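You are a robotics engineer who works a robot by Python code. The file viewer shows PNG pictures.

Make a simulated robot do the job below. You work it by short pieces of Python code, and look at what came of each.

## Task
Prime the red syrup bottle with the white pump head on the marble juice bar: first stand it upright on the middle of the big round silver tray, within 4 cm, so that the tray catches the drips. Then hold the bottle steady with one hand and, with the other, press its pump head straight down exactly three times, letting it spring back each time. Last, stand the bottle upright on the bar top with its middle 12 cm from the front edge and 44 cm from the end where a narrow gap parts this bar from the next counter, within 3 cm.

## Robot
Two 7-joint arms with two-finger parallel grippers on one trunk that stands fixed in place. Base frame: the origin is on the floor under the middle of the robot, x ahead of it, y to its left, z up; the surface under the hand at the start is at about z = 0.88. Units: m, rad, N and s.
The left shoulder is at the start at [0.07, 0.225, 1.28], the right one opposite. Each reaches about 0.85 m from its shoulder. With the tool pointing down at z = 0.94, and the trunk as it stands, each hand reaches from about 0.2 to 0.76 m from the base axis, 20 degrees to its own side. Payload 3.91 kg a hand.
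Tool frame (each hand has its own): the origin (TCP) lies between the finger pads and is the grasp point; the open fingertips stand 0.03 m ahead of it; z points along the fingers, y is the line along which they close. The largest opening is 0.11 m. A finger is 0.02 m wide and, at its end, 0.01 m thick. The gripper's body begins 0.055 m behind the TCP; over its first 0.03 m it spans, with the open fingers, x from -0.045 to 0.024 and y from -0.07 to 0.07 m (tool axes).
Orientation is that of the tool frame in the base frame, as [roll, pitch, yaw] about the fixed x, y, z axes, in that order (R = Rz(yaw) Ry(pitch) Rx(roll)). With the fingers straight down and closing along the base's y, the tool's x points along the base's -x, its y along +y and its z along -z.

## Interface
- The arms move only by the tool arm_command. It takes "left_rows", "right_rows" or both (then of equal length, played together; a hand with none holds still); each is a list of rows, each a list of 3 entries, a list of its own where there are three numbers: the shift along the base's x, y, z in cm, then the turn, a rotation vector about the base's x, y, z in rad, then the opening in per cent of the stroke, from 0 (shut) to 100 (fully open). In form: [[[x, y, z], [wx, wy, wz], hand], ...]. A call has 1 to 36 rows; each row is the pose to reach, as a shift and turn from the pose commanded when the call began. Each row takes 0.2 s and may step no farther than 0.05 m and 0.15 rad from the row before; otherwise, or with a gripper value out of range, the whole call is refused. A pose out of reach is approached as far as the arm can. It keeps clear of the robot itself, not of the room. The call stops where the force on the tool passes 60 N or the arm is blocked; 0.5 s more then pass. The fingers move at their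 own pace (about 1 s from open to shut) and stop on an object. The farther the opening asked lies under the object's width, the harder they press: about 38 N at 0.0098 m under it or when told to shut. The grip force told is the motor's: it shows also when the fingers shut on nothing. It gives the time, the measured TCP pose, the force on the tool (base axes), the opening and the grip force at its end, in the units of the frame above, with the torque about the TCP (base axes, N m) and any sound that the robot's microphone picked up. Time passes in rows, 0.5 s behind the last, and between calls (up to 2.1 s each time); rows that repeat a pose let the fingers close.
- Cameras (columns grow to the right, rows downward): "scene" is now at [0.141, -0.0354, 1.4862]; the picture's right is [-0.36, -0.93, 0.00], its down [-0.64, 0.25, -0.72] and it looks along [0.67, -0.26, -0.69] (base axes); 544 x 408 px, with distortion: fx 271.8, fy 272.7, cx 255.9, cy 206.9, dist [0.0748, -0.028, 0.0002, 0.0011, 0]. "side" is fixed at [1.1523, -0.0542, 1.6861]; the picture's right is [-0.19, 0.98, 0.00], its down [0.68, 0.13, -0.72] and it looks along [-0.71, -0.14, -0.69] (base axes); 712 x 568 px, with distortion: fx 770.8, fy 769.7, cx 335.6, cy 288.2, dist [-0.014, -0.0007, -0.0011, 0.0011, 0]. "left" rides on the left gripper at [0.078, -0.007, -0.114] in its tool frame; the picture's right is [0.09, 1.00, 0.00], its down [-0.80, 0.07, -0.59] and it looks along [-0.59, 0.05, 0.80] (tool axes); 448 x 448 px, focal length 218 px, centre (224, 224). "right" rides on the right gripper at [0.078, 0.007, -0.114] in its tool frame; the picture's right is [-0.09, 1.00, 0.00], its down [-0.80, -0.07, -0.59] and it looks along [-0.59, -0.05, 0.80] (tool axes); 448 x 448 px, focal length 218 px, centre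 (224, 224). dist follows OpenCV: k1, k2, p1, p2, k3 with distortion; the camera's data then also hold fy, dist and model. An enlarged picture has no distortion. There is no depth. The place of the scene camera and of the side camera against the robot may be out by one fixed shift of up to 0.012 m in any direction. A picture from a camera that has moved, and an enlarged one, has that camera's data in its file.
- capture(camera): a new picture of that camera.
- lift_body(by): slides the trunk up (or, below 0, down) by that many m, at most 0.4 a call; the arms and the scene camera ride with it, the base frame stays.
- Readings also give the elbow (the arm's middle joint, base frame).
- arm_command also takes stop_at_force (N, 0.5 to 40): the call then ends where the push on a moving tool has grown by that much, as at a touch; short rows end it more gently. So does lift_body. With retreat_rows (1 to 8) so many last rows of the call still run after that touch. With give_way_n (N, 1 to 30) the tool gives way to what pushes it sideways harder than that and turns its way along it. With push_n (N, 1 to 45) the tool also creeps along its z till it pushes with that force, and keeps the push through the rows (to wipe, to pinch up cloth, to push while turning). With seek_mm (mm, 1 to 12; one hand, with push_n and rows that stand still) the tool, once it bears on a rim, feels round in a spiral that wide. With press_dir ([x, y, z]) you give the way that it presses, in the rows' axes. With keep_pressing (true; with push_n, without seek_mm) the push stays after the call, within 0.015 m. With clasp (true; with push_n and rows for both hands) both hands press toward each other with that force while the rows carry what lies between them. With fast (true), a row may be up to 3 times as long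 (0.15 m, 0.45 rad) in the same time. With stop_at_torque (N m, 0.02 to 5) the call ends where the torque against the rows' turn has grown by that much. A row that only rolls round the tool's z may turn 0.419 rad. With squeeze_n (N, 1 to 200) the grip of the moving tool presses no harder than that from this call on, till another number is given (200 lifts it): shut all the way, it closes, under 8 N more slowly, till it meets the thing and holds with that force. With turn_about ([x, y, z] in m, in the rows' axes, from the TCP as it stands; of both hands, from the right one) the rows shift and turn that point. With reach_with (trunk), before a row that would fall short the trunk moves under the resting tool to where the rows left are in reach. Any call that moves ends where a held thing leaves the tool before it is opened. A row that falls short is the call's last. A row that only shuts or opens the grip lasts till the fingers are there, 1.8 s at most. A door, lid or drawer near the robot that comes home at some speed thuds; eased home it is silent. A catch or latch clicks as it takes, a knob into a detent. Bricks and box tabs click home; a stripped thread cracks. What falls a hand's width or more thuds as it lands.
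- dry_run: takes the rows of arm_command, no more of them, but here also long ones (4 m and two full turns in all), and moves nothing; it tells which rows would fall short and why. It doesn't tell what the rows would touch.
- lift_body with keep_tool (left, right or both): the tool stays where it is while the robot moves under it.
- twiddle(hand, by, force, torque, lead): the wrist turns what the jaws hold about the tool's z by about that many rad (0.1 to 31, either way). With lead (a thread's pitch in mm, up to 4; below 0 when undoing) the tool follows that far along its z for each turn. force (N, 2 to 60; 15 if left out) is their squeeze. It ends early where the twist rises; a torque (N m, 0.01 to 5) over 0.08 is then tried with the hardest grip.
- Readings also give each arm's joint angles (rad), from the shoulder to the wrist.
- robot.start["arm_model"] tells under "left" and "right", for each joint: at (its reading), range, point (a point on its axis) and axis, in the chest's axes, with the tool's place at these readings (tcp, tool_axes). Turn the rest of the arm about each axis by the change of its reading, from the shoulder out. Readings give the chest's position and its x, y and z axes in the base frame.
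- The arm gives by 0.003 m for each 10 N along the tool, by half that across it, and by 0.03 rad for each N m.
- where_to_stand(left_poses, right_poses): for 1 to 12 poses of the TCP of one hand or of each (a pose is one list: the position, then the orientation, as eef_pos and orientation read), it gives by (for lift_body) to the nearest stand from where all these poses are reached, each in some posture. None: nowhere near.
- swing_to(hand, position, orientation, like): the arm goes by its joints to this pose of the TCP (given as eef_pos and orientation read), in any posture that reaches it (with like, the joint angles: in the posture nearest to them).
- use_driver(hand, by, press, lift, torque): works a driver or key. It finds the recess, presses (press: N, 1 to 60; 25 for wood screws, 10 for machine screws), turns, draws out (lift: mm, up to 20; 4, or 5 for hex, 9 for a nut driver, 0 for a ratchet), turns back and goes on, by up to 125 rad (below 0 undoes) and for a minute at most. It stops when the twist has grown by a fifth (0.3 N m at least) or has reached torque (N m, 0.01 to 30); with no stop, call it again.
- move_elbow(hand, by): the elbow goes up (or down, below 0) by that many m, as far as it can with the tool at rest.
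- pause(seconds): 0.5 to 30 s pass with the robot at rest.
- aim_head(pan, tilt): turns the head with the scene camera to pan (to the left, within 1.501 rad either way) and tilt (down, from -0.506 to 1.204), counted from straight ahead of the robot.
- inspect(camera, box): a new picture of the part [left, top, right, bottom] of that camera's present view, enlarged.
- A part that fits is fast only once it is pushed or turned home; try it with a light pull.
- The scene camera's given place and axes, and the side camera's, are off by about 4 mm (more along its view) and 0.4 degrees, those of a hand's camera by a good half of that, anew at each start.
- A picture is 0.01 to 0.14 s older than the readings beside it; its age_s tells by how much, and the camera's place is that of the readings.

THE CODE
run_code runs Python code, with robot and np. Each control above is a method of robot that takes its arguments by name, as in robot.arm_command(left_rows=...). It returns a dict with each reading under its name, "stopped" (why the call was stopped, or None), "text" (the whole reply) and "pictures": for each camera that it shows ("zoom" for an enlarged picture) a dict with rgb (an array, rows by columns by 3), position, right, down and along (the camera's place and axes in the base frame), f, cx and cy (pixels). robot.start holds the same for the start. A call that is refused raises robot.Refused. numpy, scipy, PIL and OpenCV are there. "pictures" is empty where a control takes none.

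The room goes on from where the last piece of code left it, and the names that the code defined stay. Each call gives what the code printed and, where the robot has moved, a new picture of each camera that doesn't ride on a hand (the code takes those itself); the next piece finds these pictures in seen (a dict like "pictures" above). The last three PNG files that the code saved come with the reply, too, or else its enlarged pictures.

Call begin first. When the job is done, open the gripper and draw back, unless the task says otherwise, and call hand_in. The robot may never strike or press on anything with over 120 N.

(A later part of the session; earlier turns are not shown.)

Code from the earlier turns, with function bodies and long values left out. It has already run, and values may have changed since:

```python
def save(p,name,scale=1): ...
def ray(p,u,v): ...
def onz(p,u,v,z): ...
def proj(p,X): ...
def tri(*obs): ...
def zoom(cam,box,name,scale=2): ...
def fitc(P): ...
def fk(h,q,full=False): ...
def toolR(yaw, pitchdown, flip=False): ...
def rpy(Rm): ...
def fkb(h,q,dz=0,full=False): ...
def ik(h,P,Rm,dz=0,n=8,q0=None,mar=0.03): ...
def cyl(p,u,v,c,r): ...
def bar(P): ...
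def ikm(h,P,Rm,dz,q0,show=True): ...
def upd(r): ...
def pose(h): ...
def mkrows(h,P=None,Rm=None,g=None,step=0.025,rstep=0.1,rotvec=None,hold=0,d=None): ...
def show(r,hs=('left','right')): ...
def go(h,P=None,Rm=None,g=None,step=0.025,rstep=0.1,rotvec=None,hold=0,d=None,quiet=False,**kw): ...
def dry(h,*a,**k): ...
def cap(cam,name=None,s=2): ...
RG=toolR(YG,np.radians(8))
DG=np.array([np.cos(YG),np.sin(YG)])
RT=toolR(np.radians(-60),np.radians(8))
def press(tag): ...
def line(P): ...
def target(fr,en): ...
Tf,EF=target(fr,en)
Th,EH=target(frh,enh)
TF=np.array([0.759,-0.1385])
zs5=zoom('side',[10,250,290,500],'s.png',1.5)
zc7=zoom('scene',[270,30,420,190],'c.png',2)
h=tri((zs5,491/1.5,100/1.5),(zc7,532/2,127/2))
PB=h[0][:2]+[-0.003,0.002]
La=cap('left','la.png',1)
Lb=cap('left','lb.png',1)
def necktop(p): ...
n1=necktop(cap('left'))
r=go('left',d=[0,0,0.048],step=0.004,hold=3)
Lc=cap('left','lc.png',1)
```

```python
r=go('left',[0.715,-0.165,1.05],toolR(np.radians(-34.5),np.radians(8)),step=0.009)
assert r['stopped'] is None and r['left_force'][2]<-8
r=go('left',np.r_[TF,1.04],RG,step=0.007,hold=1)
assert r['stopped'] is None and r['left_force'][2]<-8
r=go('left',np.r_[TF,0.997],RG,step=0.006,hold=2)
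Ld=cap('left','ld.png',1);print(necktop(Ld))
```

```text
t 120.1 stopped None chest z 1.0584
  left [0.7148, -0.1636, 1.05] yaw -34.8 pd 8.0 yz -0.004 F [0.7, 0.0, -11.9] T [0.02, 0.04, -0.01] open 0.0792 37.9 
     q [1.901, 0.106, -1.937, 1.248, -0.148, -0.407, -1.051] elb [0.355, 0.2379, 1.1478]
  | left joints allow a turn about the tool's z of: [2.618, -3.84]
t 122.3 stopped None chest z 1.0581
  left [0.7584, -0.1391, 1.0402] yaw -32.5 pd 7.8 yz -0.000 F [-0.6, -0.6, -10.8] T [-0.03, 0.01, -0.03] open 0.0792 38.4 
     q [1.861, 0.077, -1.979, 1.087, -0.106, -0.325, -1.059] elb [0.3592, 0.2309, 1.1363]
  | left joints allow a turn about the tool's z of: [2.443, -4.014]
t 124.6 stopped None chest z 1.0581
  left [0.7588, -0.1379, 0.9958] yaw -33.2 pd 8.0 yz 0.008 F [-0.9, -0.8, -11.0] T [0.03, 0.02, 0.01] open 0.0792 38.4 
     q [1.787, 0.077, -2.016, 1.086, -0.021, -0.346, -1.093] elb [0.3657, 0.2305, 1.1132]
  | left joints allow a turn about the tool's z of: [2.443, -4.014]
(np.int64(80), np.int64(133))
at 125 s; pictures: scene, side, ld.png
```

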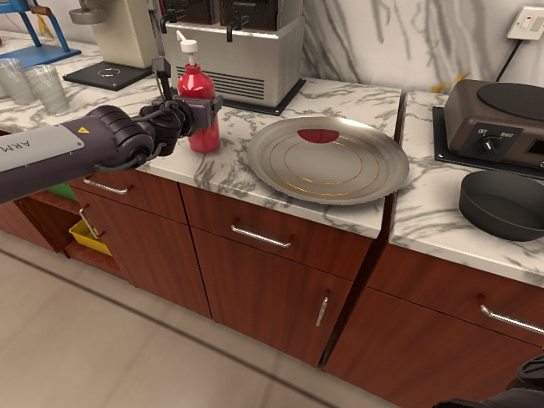

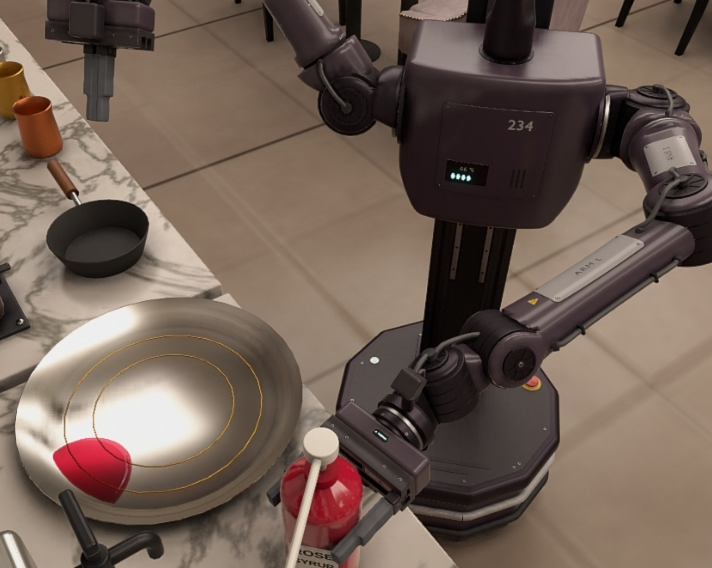

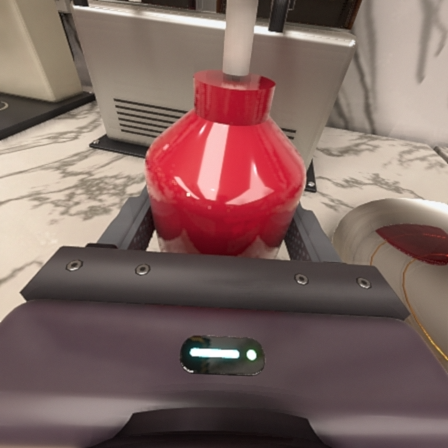

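```python
r=go('left',d=[0,0,-0.018],step=0.001,stop_at_force=8)
assert r['stopped'] is not None
r=go('left',d=[0,0,-0.001],hold=3)
assert r['left_force'][2]>-7
r=go('left',d=[0,0,0],g=85,hold=1,quiet=True)
r=go('left',d=[0,0,0],g=100,hold=2)
assert r['left_opening']>0.105
r=go('left',d=np.r_[-0.10*DG,0.008],step=0.01)
r=go('left',d=np.r_[-0.06*DG,0.05],step=0.015,hold=1)
r=go('right',d=[0,0,0],g=100,hold=1,quiet=True)
r=upd(robot.pause(seconds=2))
Le=cap('left','l.png',2);Re=cap('right')
zs6=zoom('side',[230,400,410,568],'s.png',1.5)
zc8=zoom('scene',[150,15,290,185],'c.png',2)
```

```text
t 127.5 stopped stopped in row 12 (left hand): the force on the tool changed by as much as was asked; the commanded pose now lies on the row's line, as far along as the tool got chest z 1.0571
  left [0.7598, -0.1387, 0.9891] yaw -33.1 pd 7.8 yz -0.000 F [-0.9, 0.2, -7.2] T [-0.03, -0.04, 0.0] open 0.0792 38.2 
     q [1.772, 0.07, -2.026, 1.073, -0.003, -0.349, -1.105] elb [0.3678, 0.2279, 1.1064]
  | left joints allow a turn about the tool's z of: [2.443, -4.014]
  | stopped in row 12 (left hand): the force on the tool changed by as much as was asked; the commanded pose now lies on the row's line, as far along as the tool got
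t 128.3 stopped None chest z 1.0572
  left [0.7598, -0.1386, 0.9891] yaw -33.1 pd 7.8 yz -0.000 F [-0.4, -1.6, -4.4] T [-0.01, -0.04, 0.01] open 0.0792 37.8 
     q [1.772, 0.07, -2.026, 1.072, -0.002, -0.347, -1.105] elb [0.3678, 0.2279, 1.1064]
  | left joints allow a turn about the tool's z of: [2.443, -4.014]
t 131.7 stopped None chest z 1.0577
  left [0.7599, -0.1393, 0.9891] yaw -33.1 pd 8.1 yz -0.001 F [-0.2, -0.1, 0.0] T [-0.01, 0.0, -0.02] open 0.1099 0.0 
     q [1.768, 0.063, -2.025, 1.061, -0.007, -0.342, -1.105] elb [0.3658, 0.2262, 1.1073]
  | left joints allow a turn about the tool's z of: [2.443, -4.014]
t 134.4 stopped None chest z 1.0536
  left [0.6746, -0.0831, 0.9943] yaw -33.3 pd 7.9 yz 0.000 F [0.2, 0.0, -0.4] T [0.0, -0.01, -0.01] open 0.1099 0.0 
     q [1.906, 0.365, -2.053, 1.6, 0.002, -0.552, -1.121] elb [0.3434, 0.3172, 1.1412]
  | left joints allow a turn about the tool's z of: [2.443, -4.887]
t 136.0 stopped None chest z 1.0537
  left [0.627, -0.0512, 1.0456] yaw -32.9 pd 8.0 yz -0.001 F [0.5, 0.2, -0.4] T [0.01, -0.01, 0.02] open 0.1099 0.1 
     q [2.03, 0.546, -1.984, 1.85, -0.145, -0.586, -1.07] elb [0.3097, 0.3636, 1.1642]
  | left joints allow a turn about the tool's z of: [2.443, -5.76]
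at 140 s; pictures: scene, side, l.png, s.png, c.png
```

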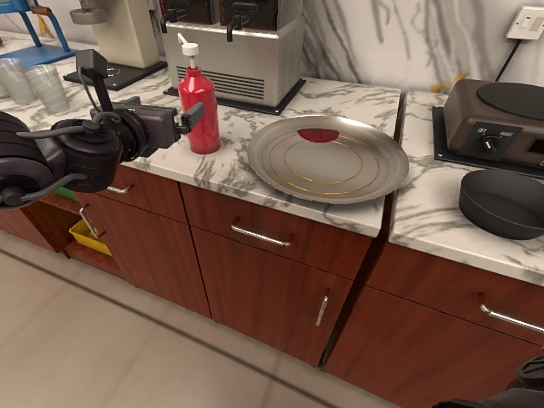

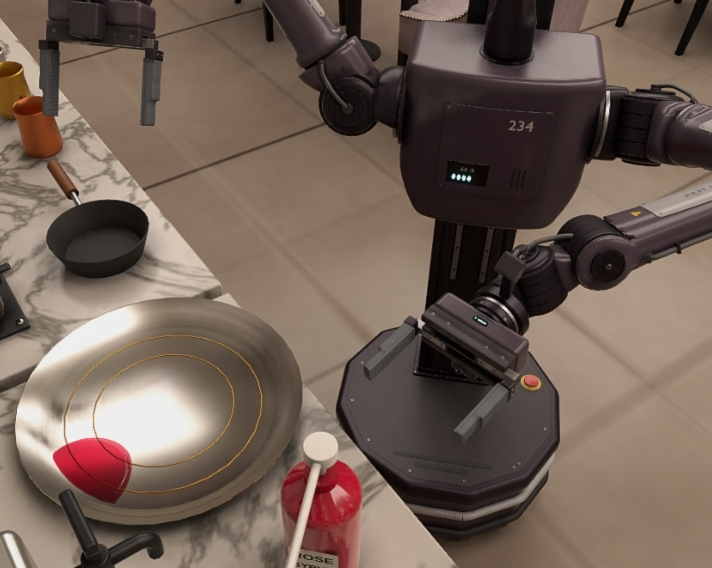

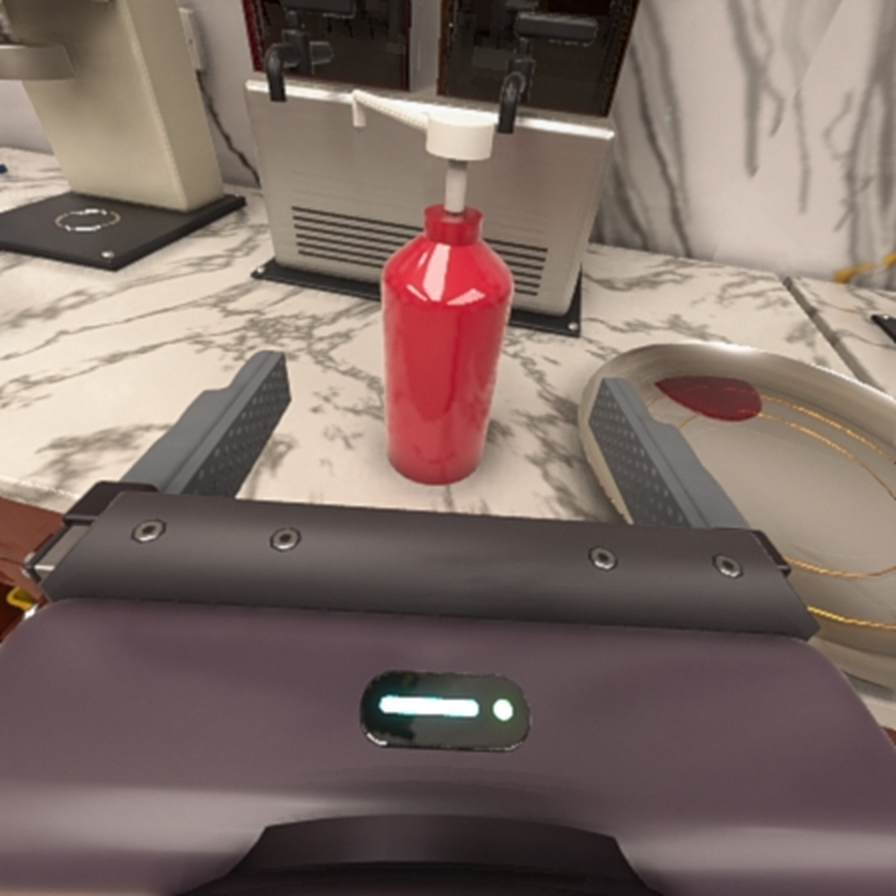

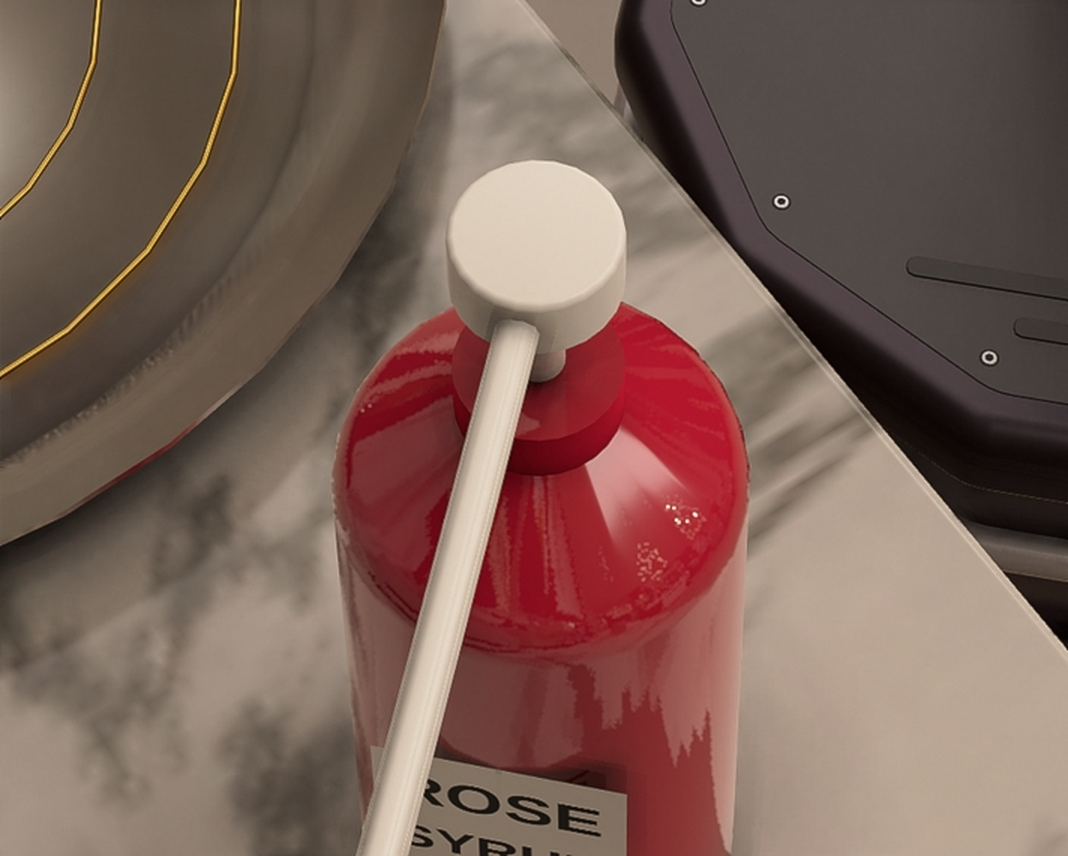

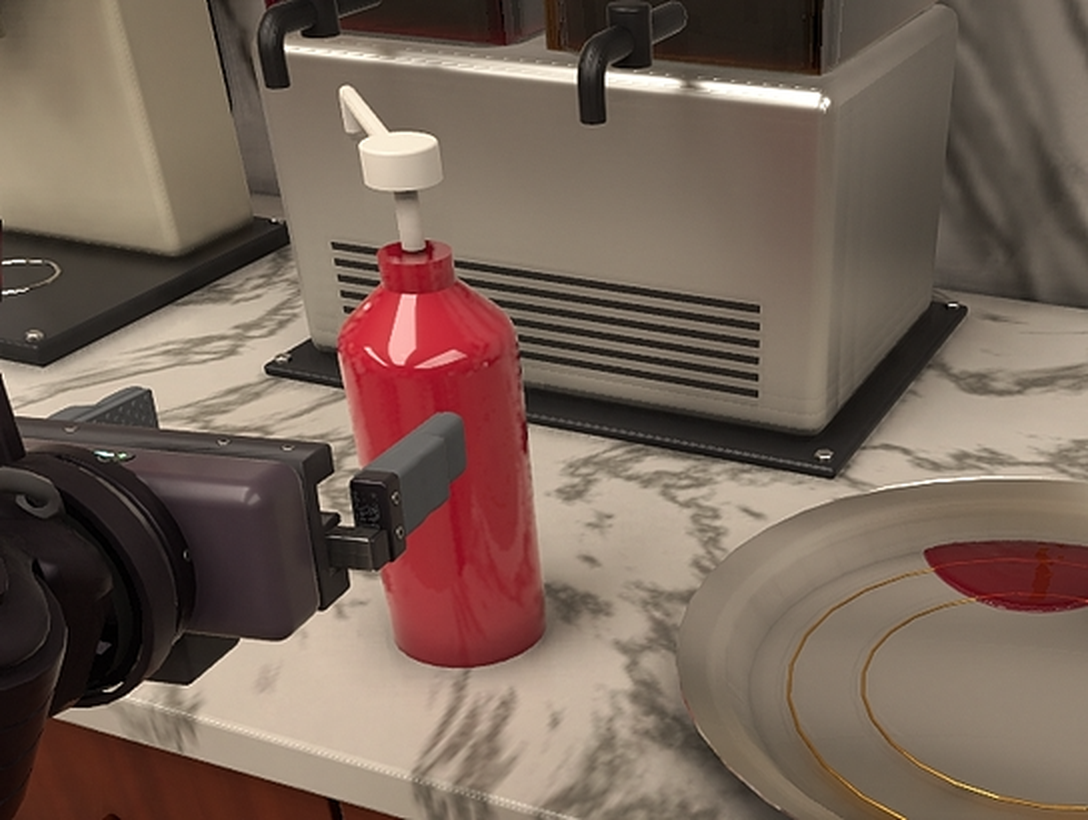

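```python
h=tri((zs6,536/1.5,233/1.5),(zc8,399/2,143/2));print(h)
def dist(P,E): c1,n1,c2,n2=E; return round(n1@(P-c1),4),round(n2@(P-c2),4)
print('fixed cams: front, end',dist(h[0][:2],EF))
b=fitc([onz(Le,u/2,v/2,0.877) for u,v in [(388,456),(402,475),(435,485),(465,478),(480,460)]]);print(b,'hand cams',dist(b[0],EH))
r=go('left',d=np.r_[-0.05*DG,0.06],step=0.02,hold=1)
```

```text
(array([ 0.7623, -0.1412,  1.1106]), [0.0021, 0.0021])
fixed cams: front, end (np.float64(0.1225), np.float64(0.4398))
(array([ 0.7617, -0.142 ]), np.float64(0.0398), np.float64(0.0001)) hand cams (np.float64(0.1214), np.float64(0.439))
t 141.1 stopped None chest z 1.0585
  left [0.5839, -0.0227, 1.1046] yaw -32.8 pd 8.0 yz -0.001 F [-0.6, 0.9, 0.3] T [0.01, -0.02, 0.01] open 0.1099 0.1 
     q [2.173, 0.688, -1.908, 2.012, -0.34, -0.546, -0.948] elb [0.2743, 0.3992, 1.1932]
  | left joints allow a turn about the tool's z of: [2.443, -5.411]
at 141 s; pictures: scene, side
```

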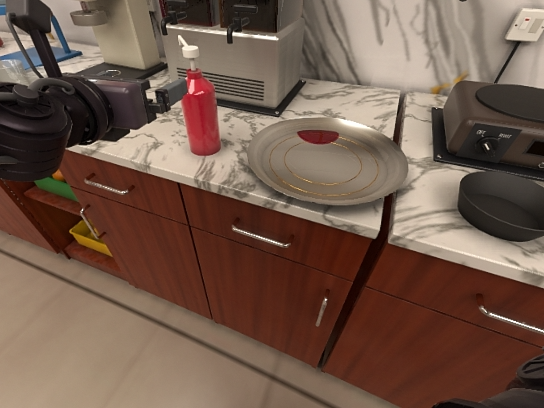

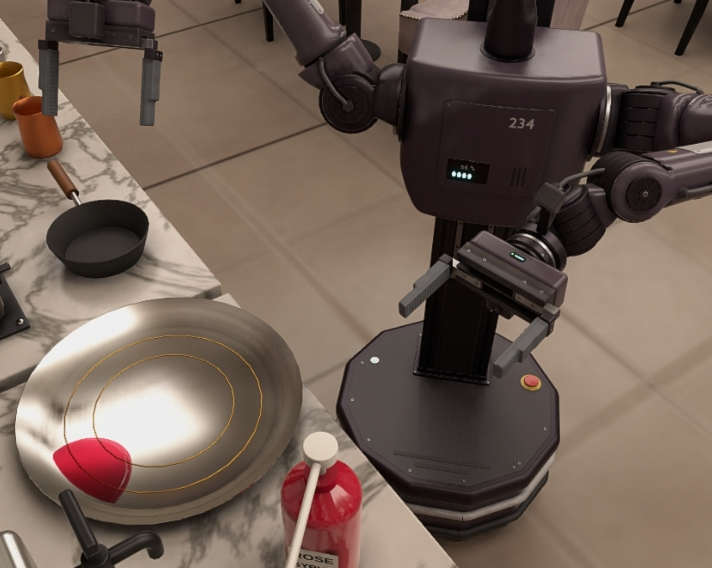

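Request:
hand_in()

```text
Handed in.
```

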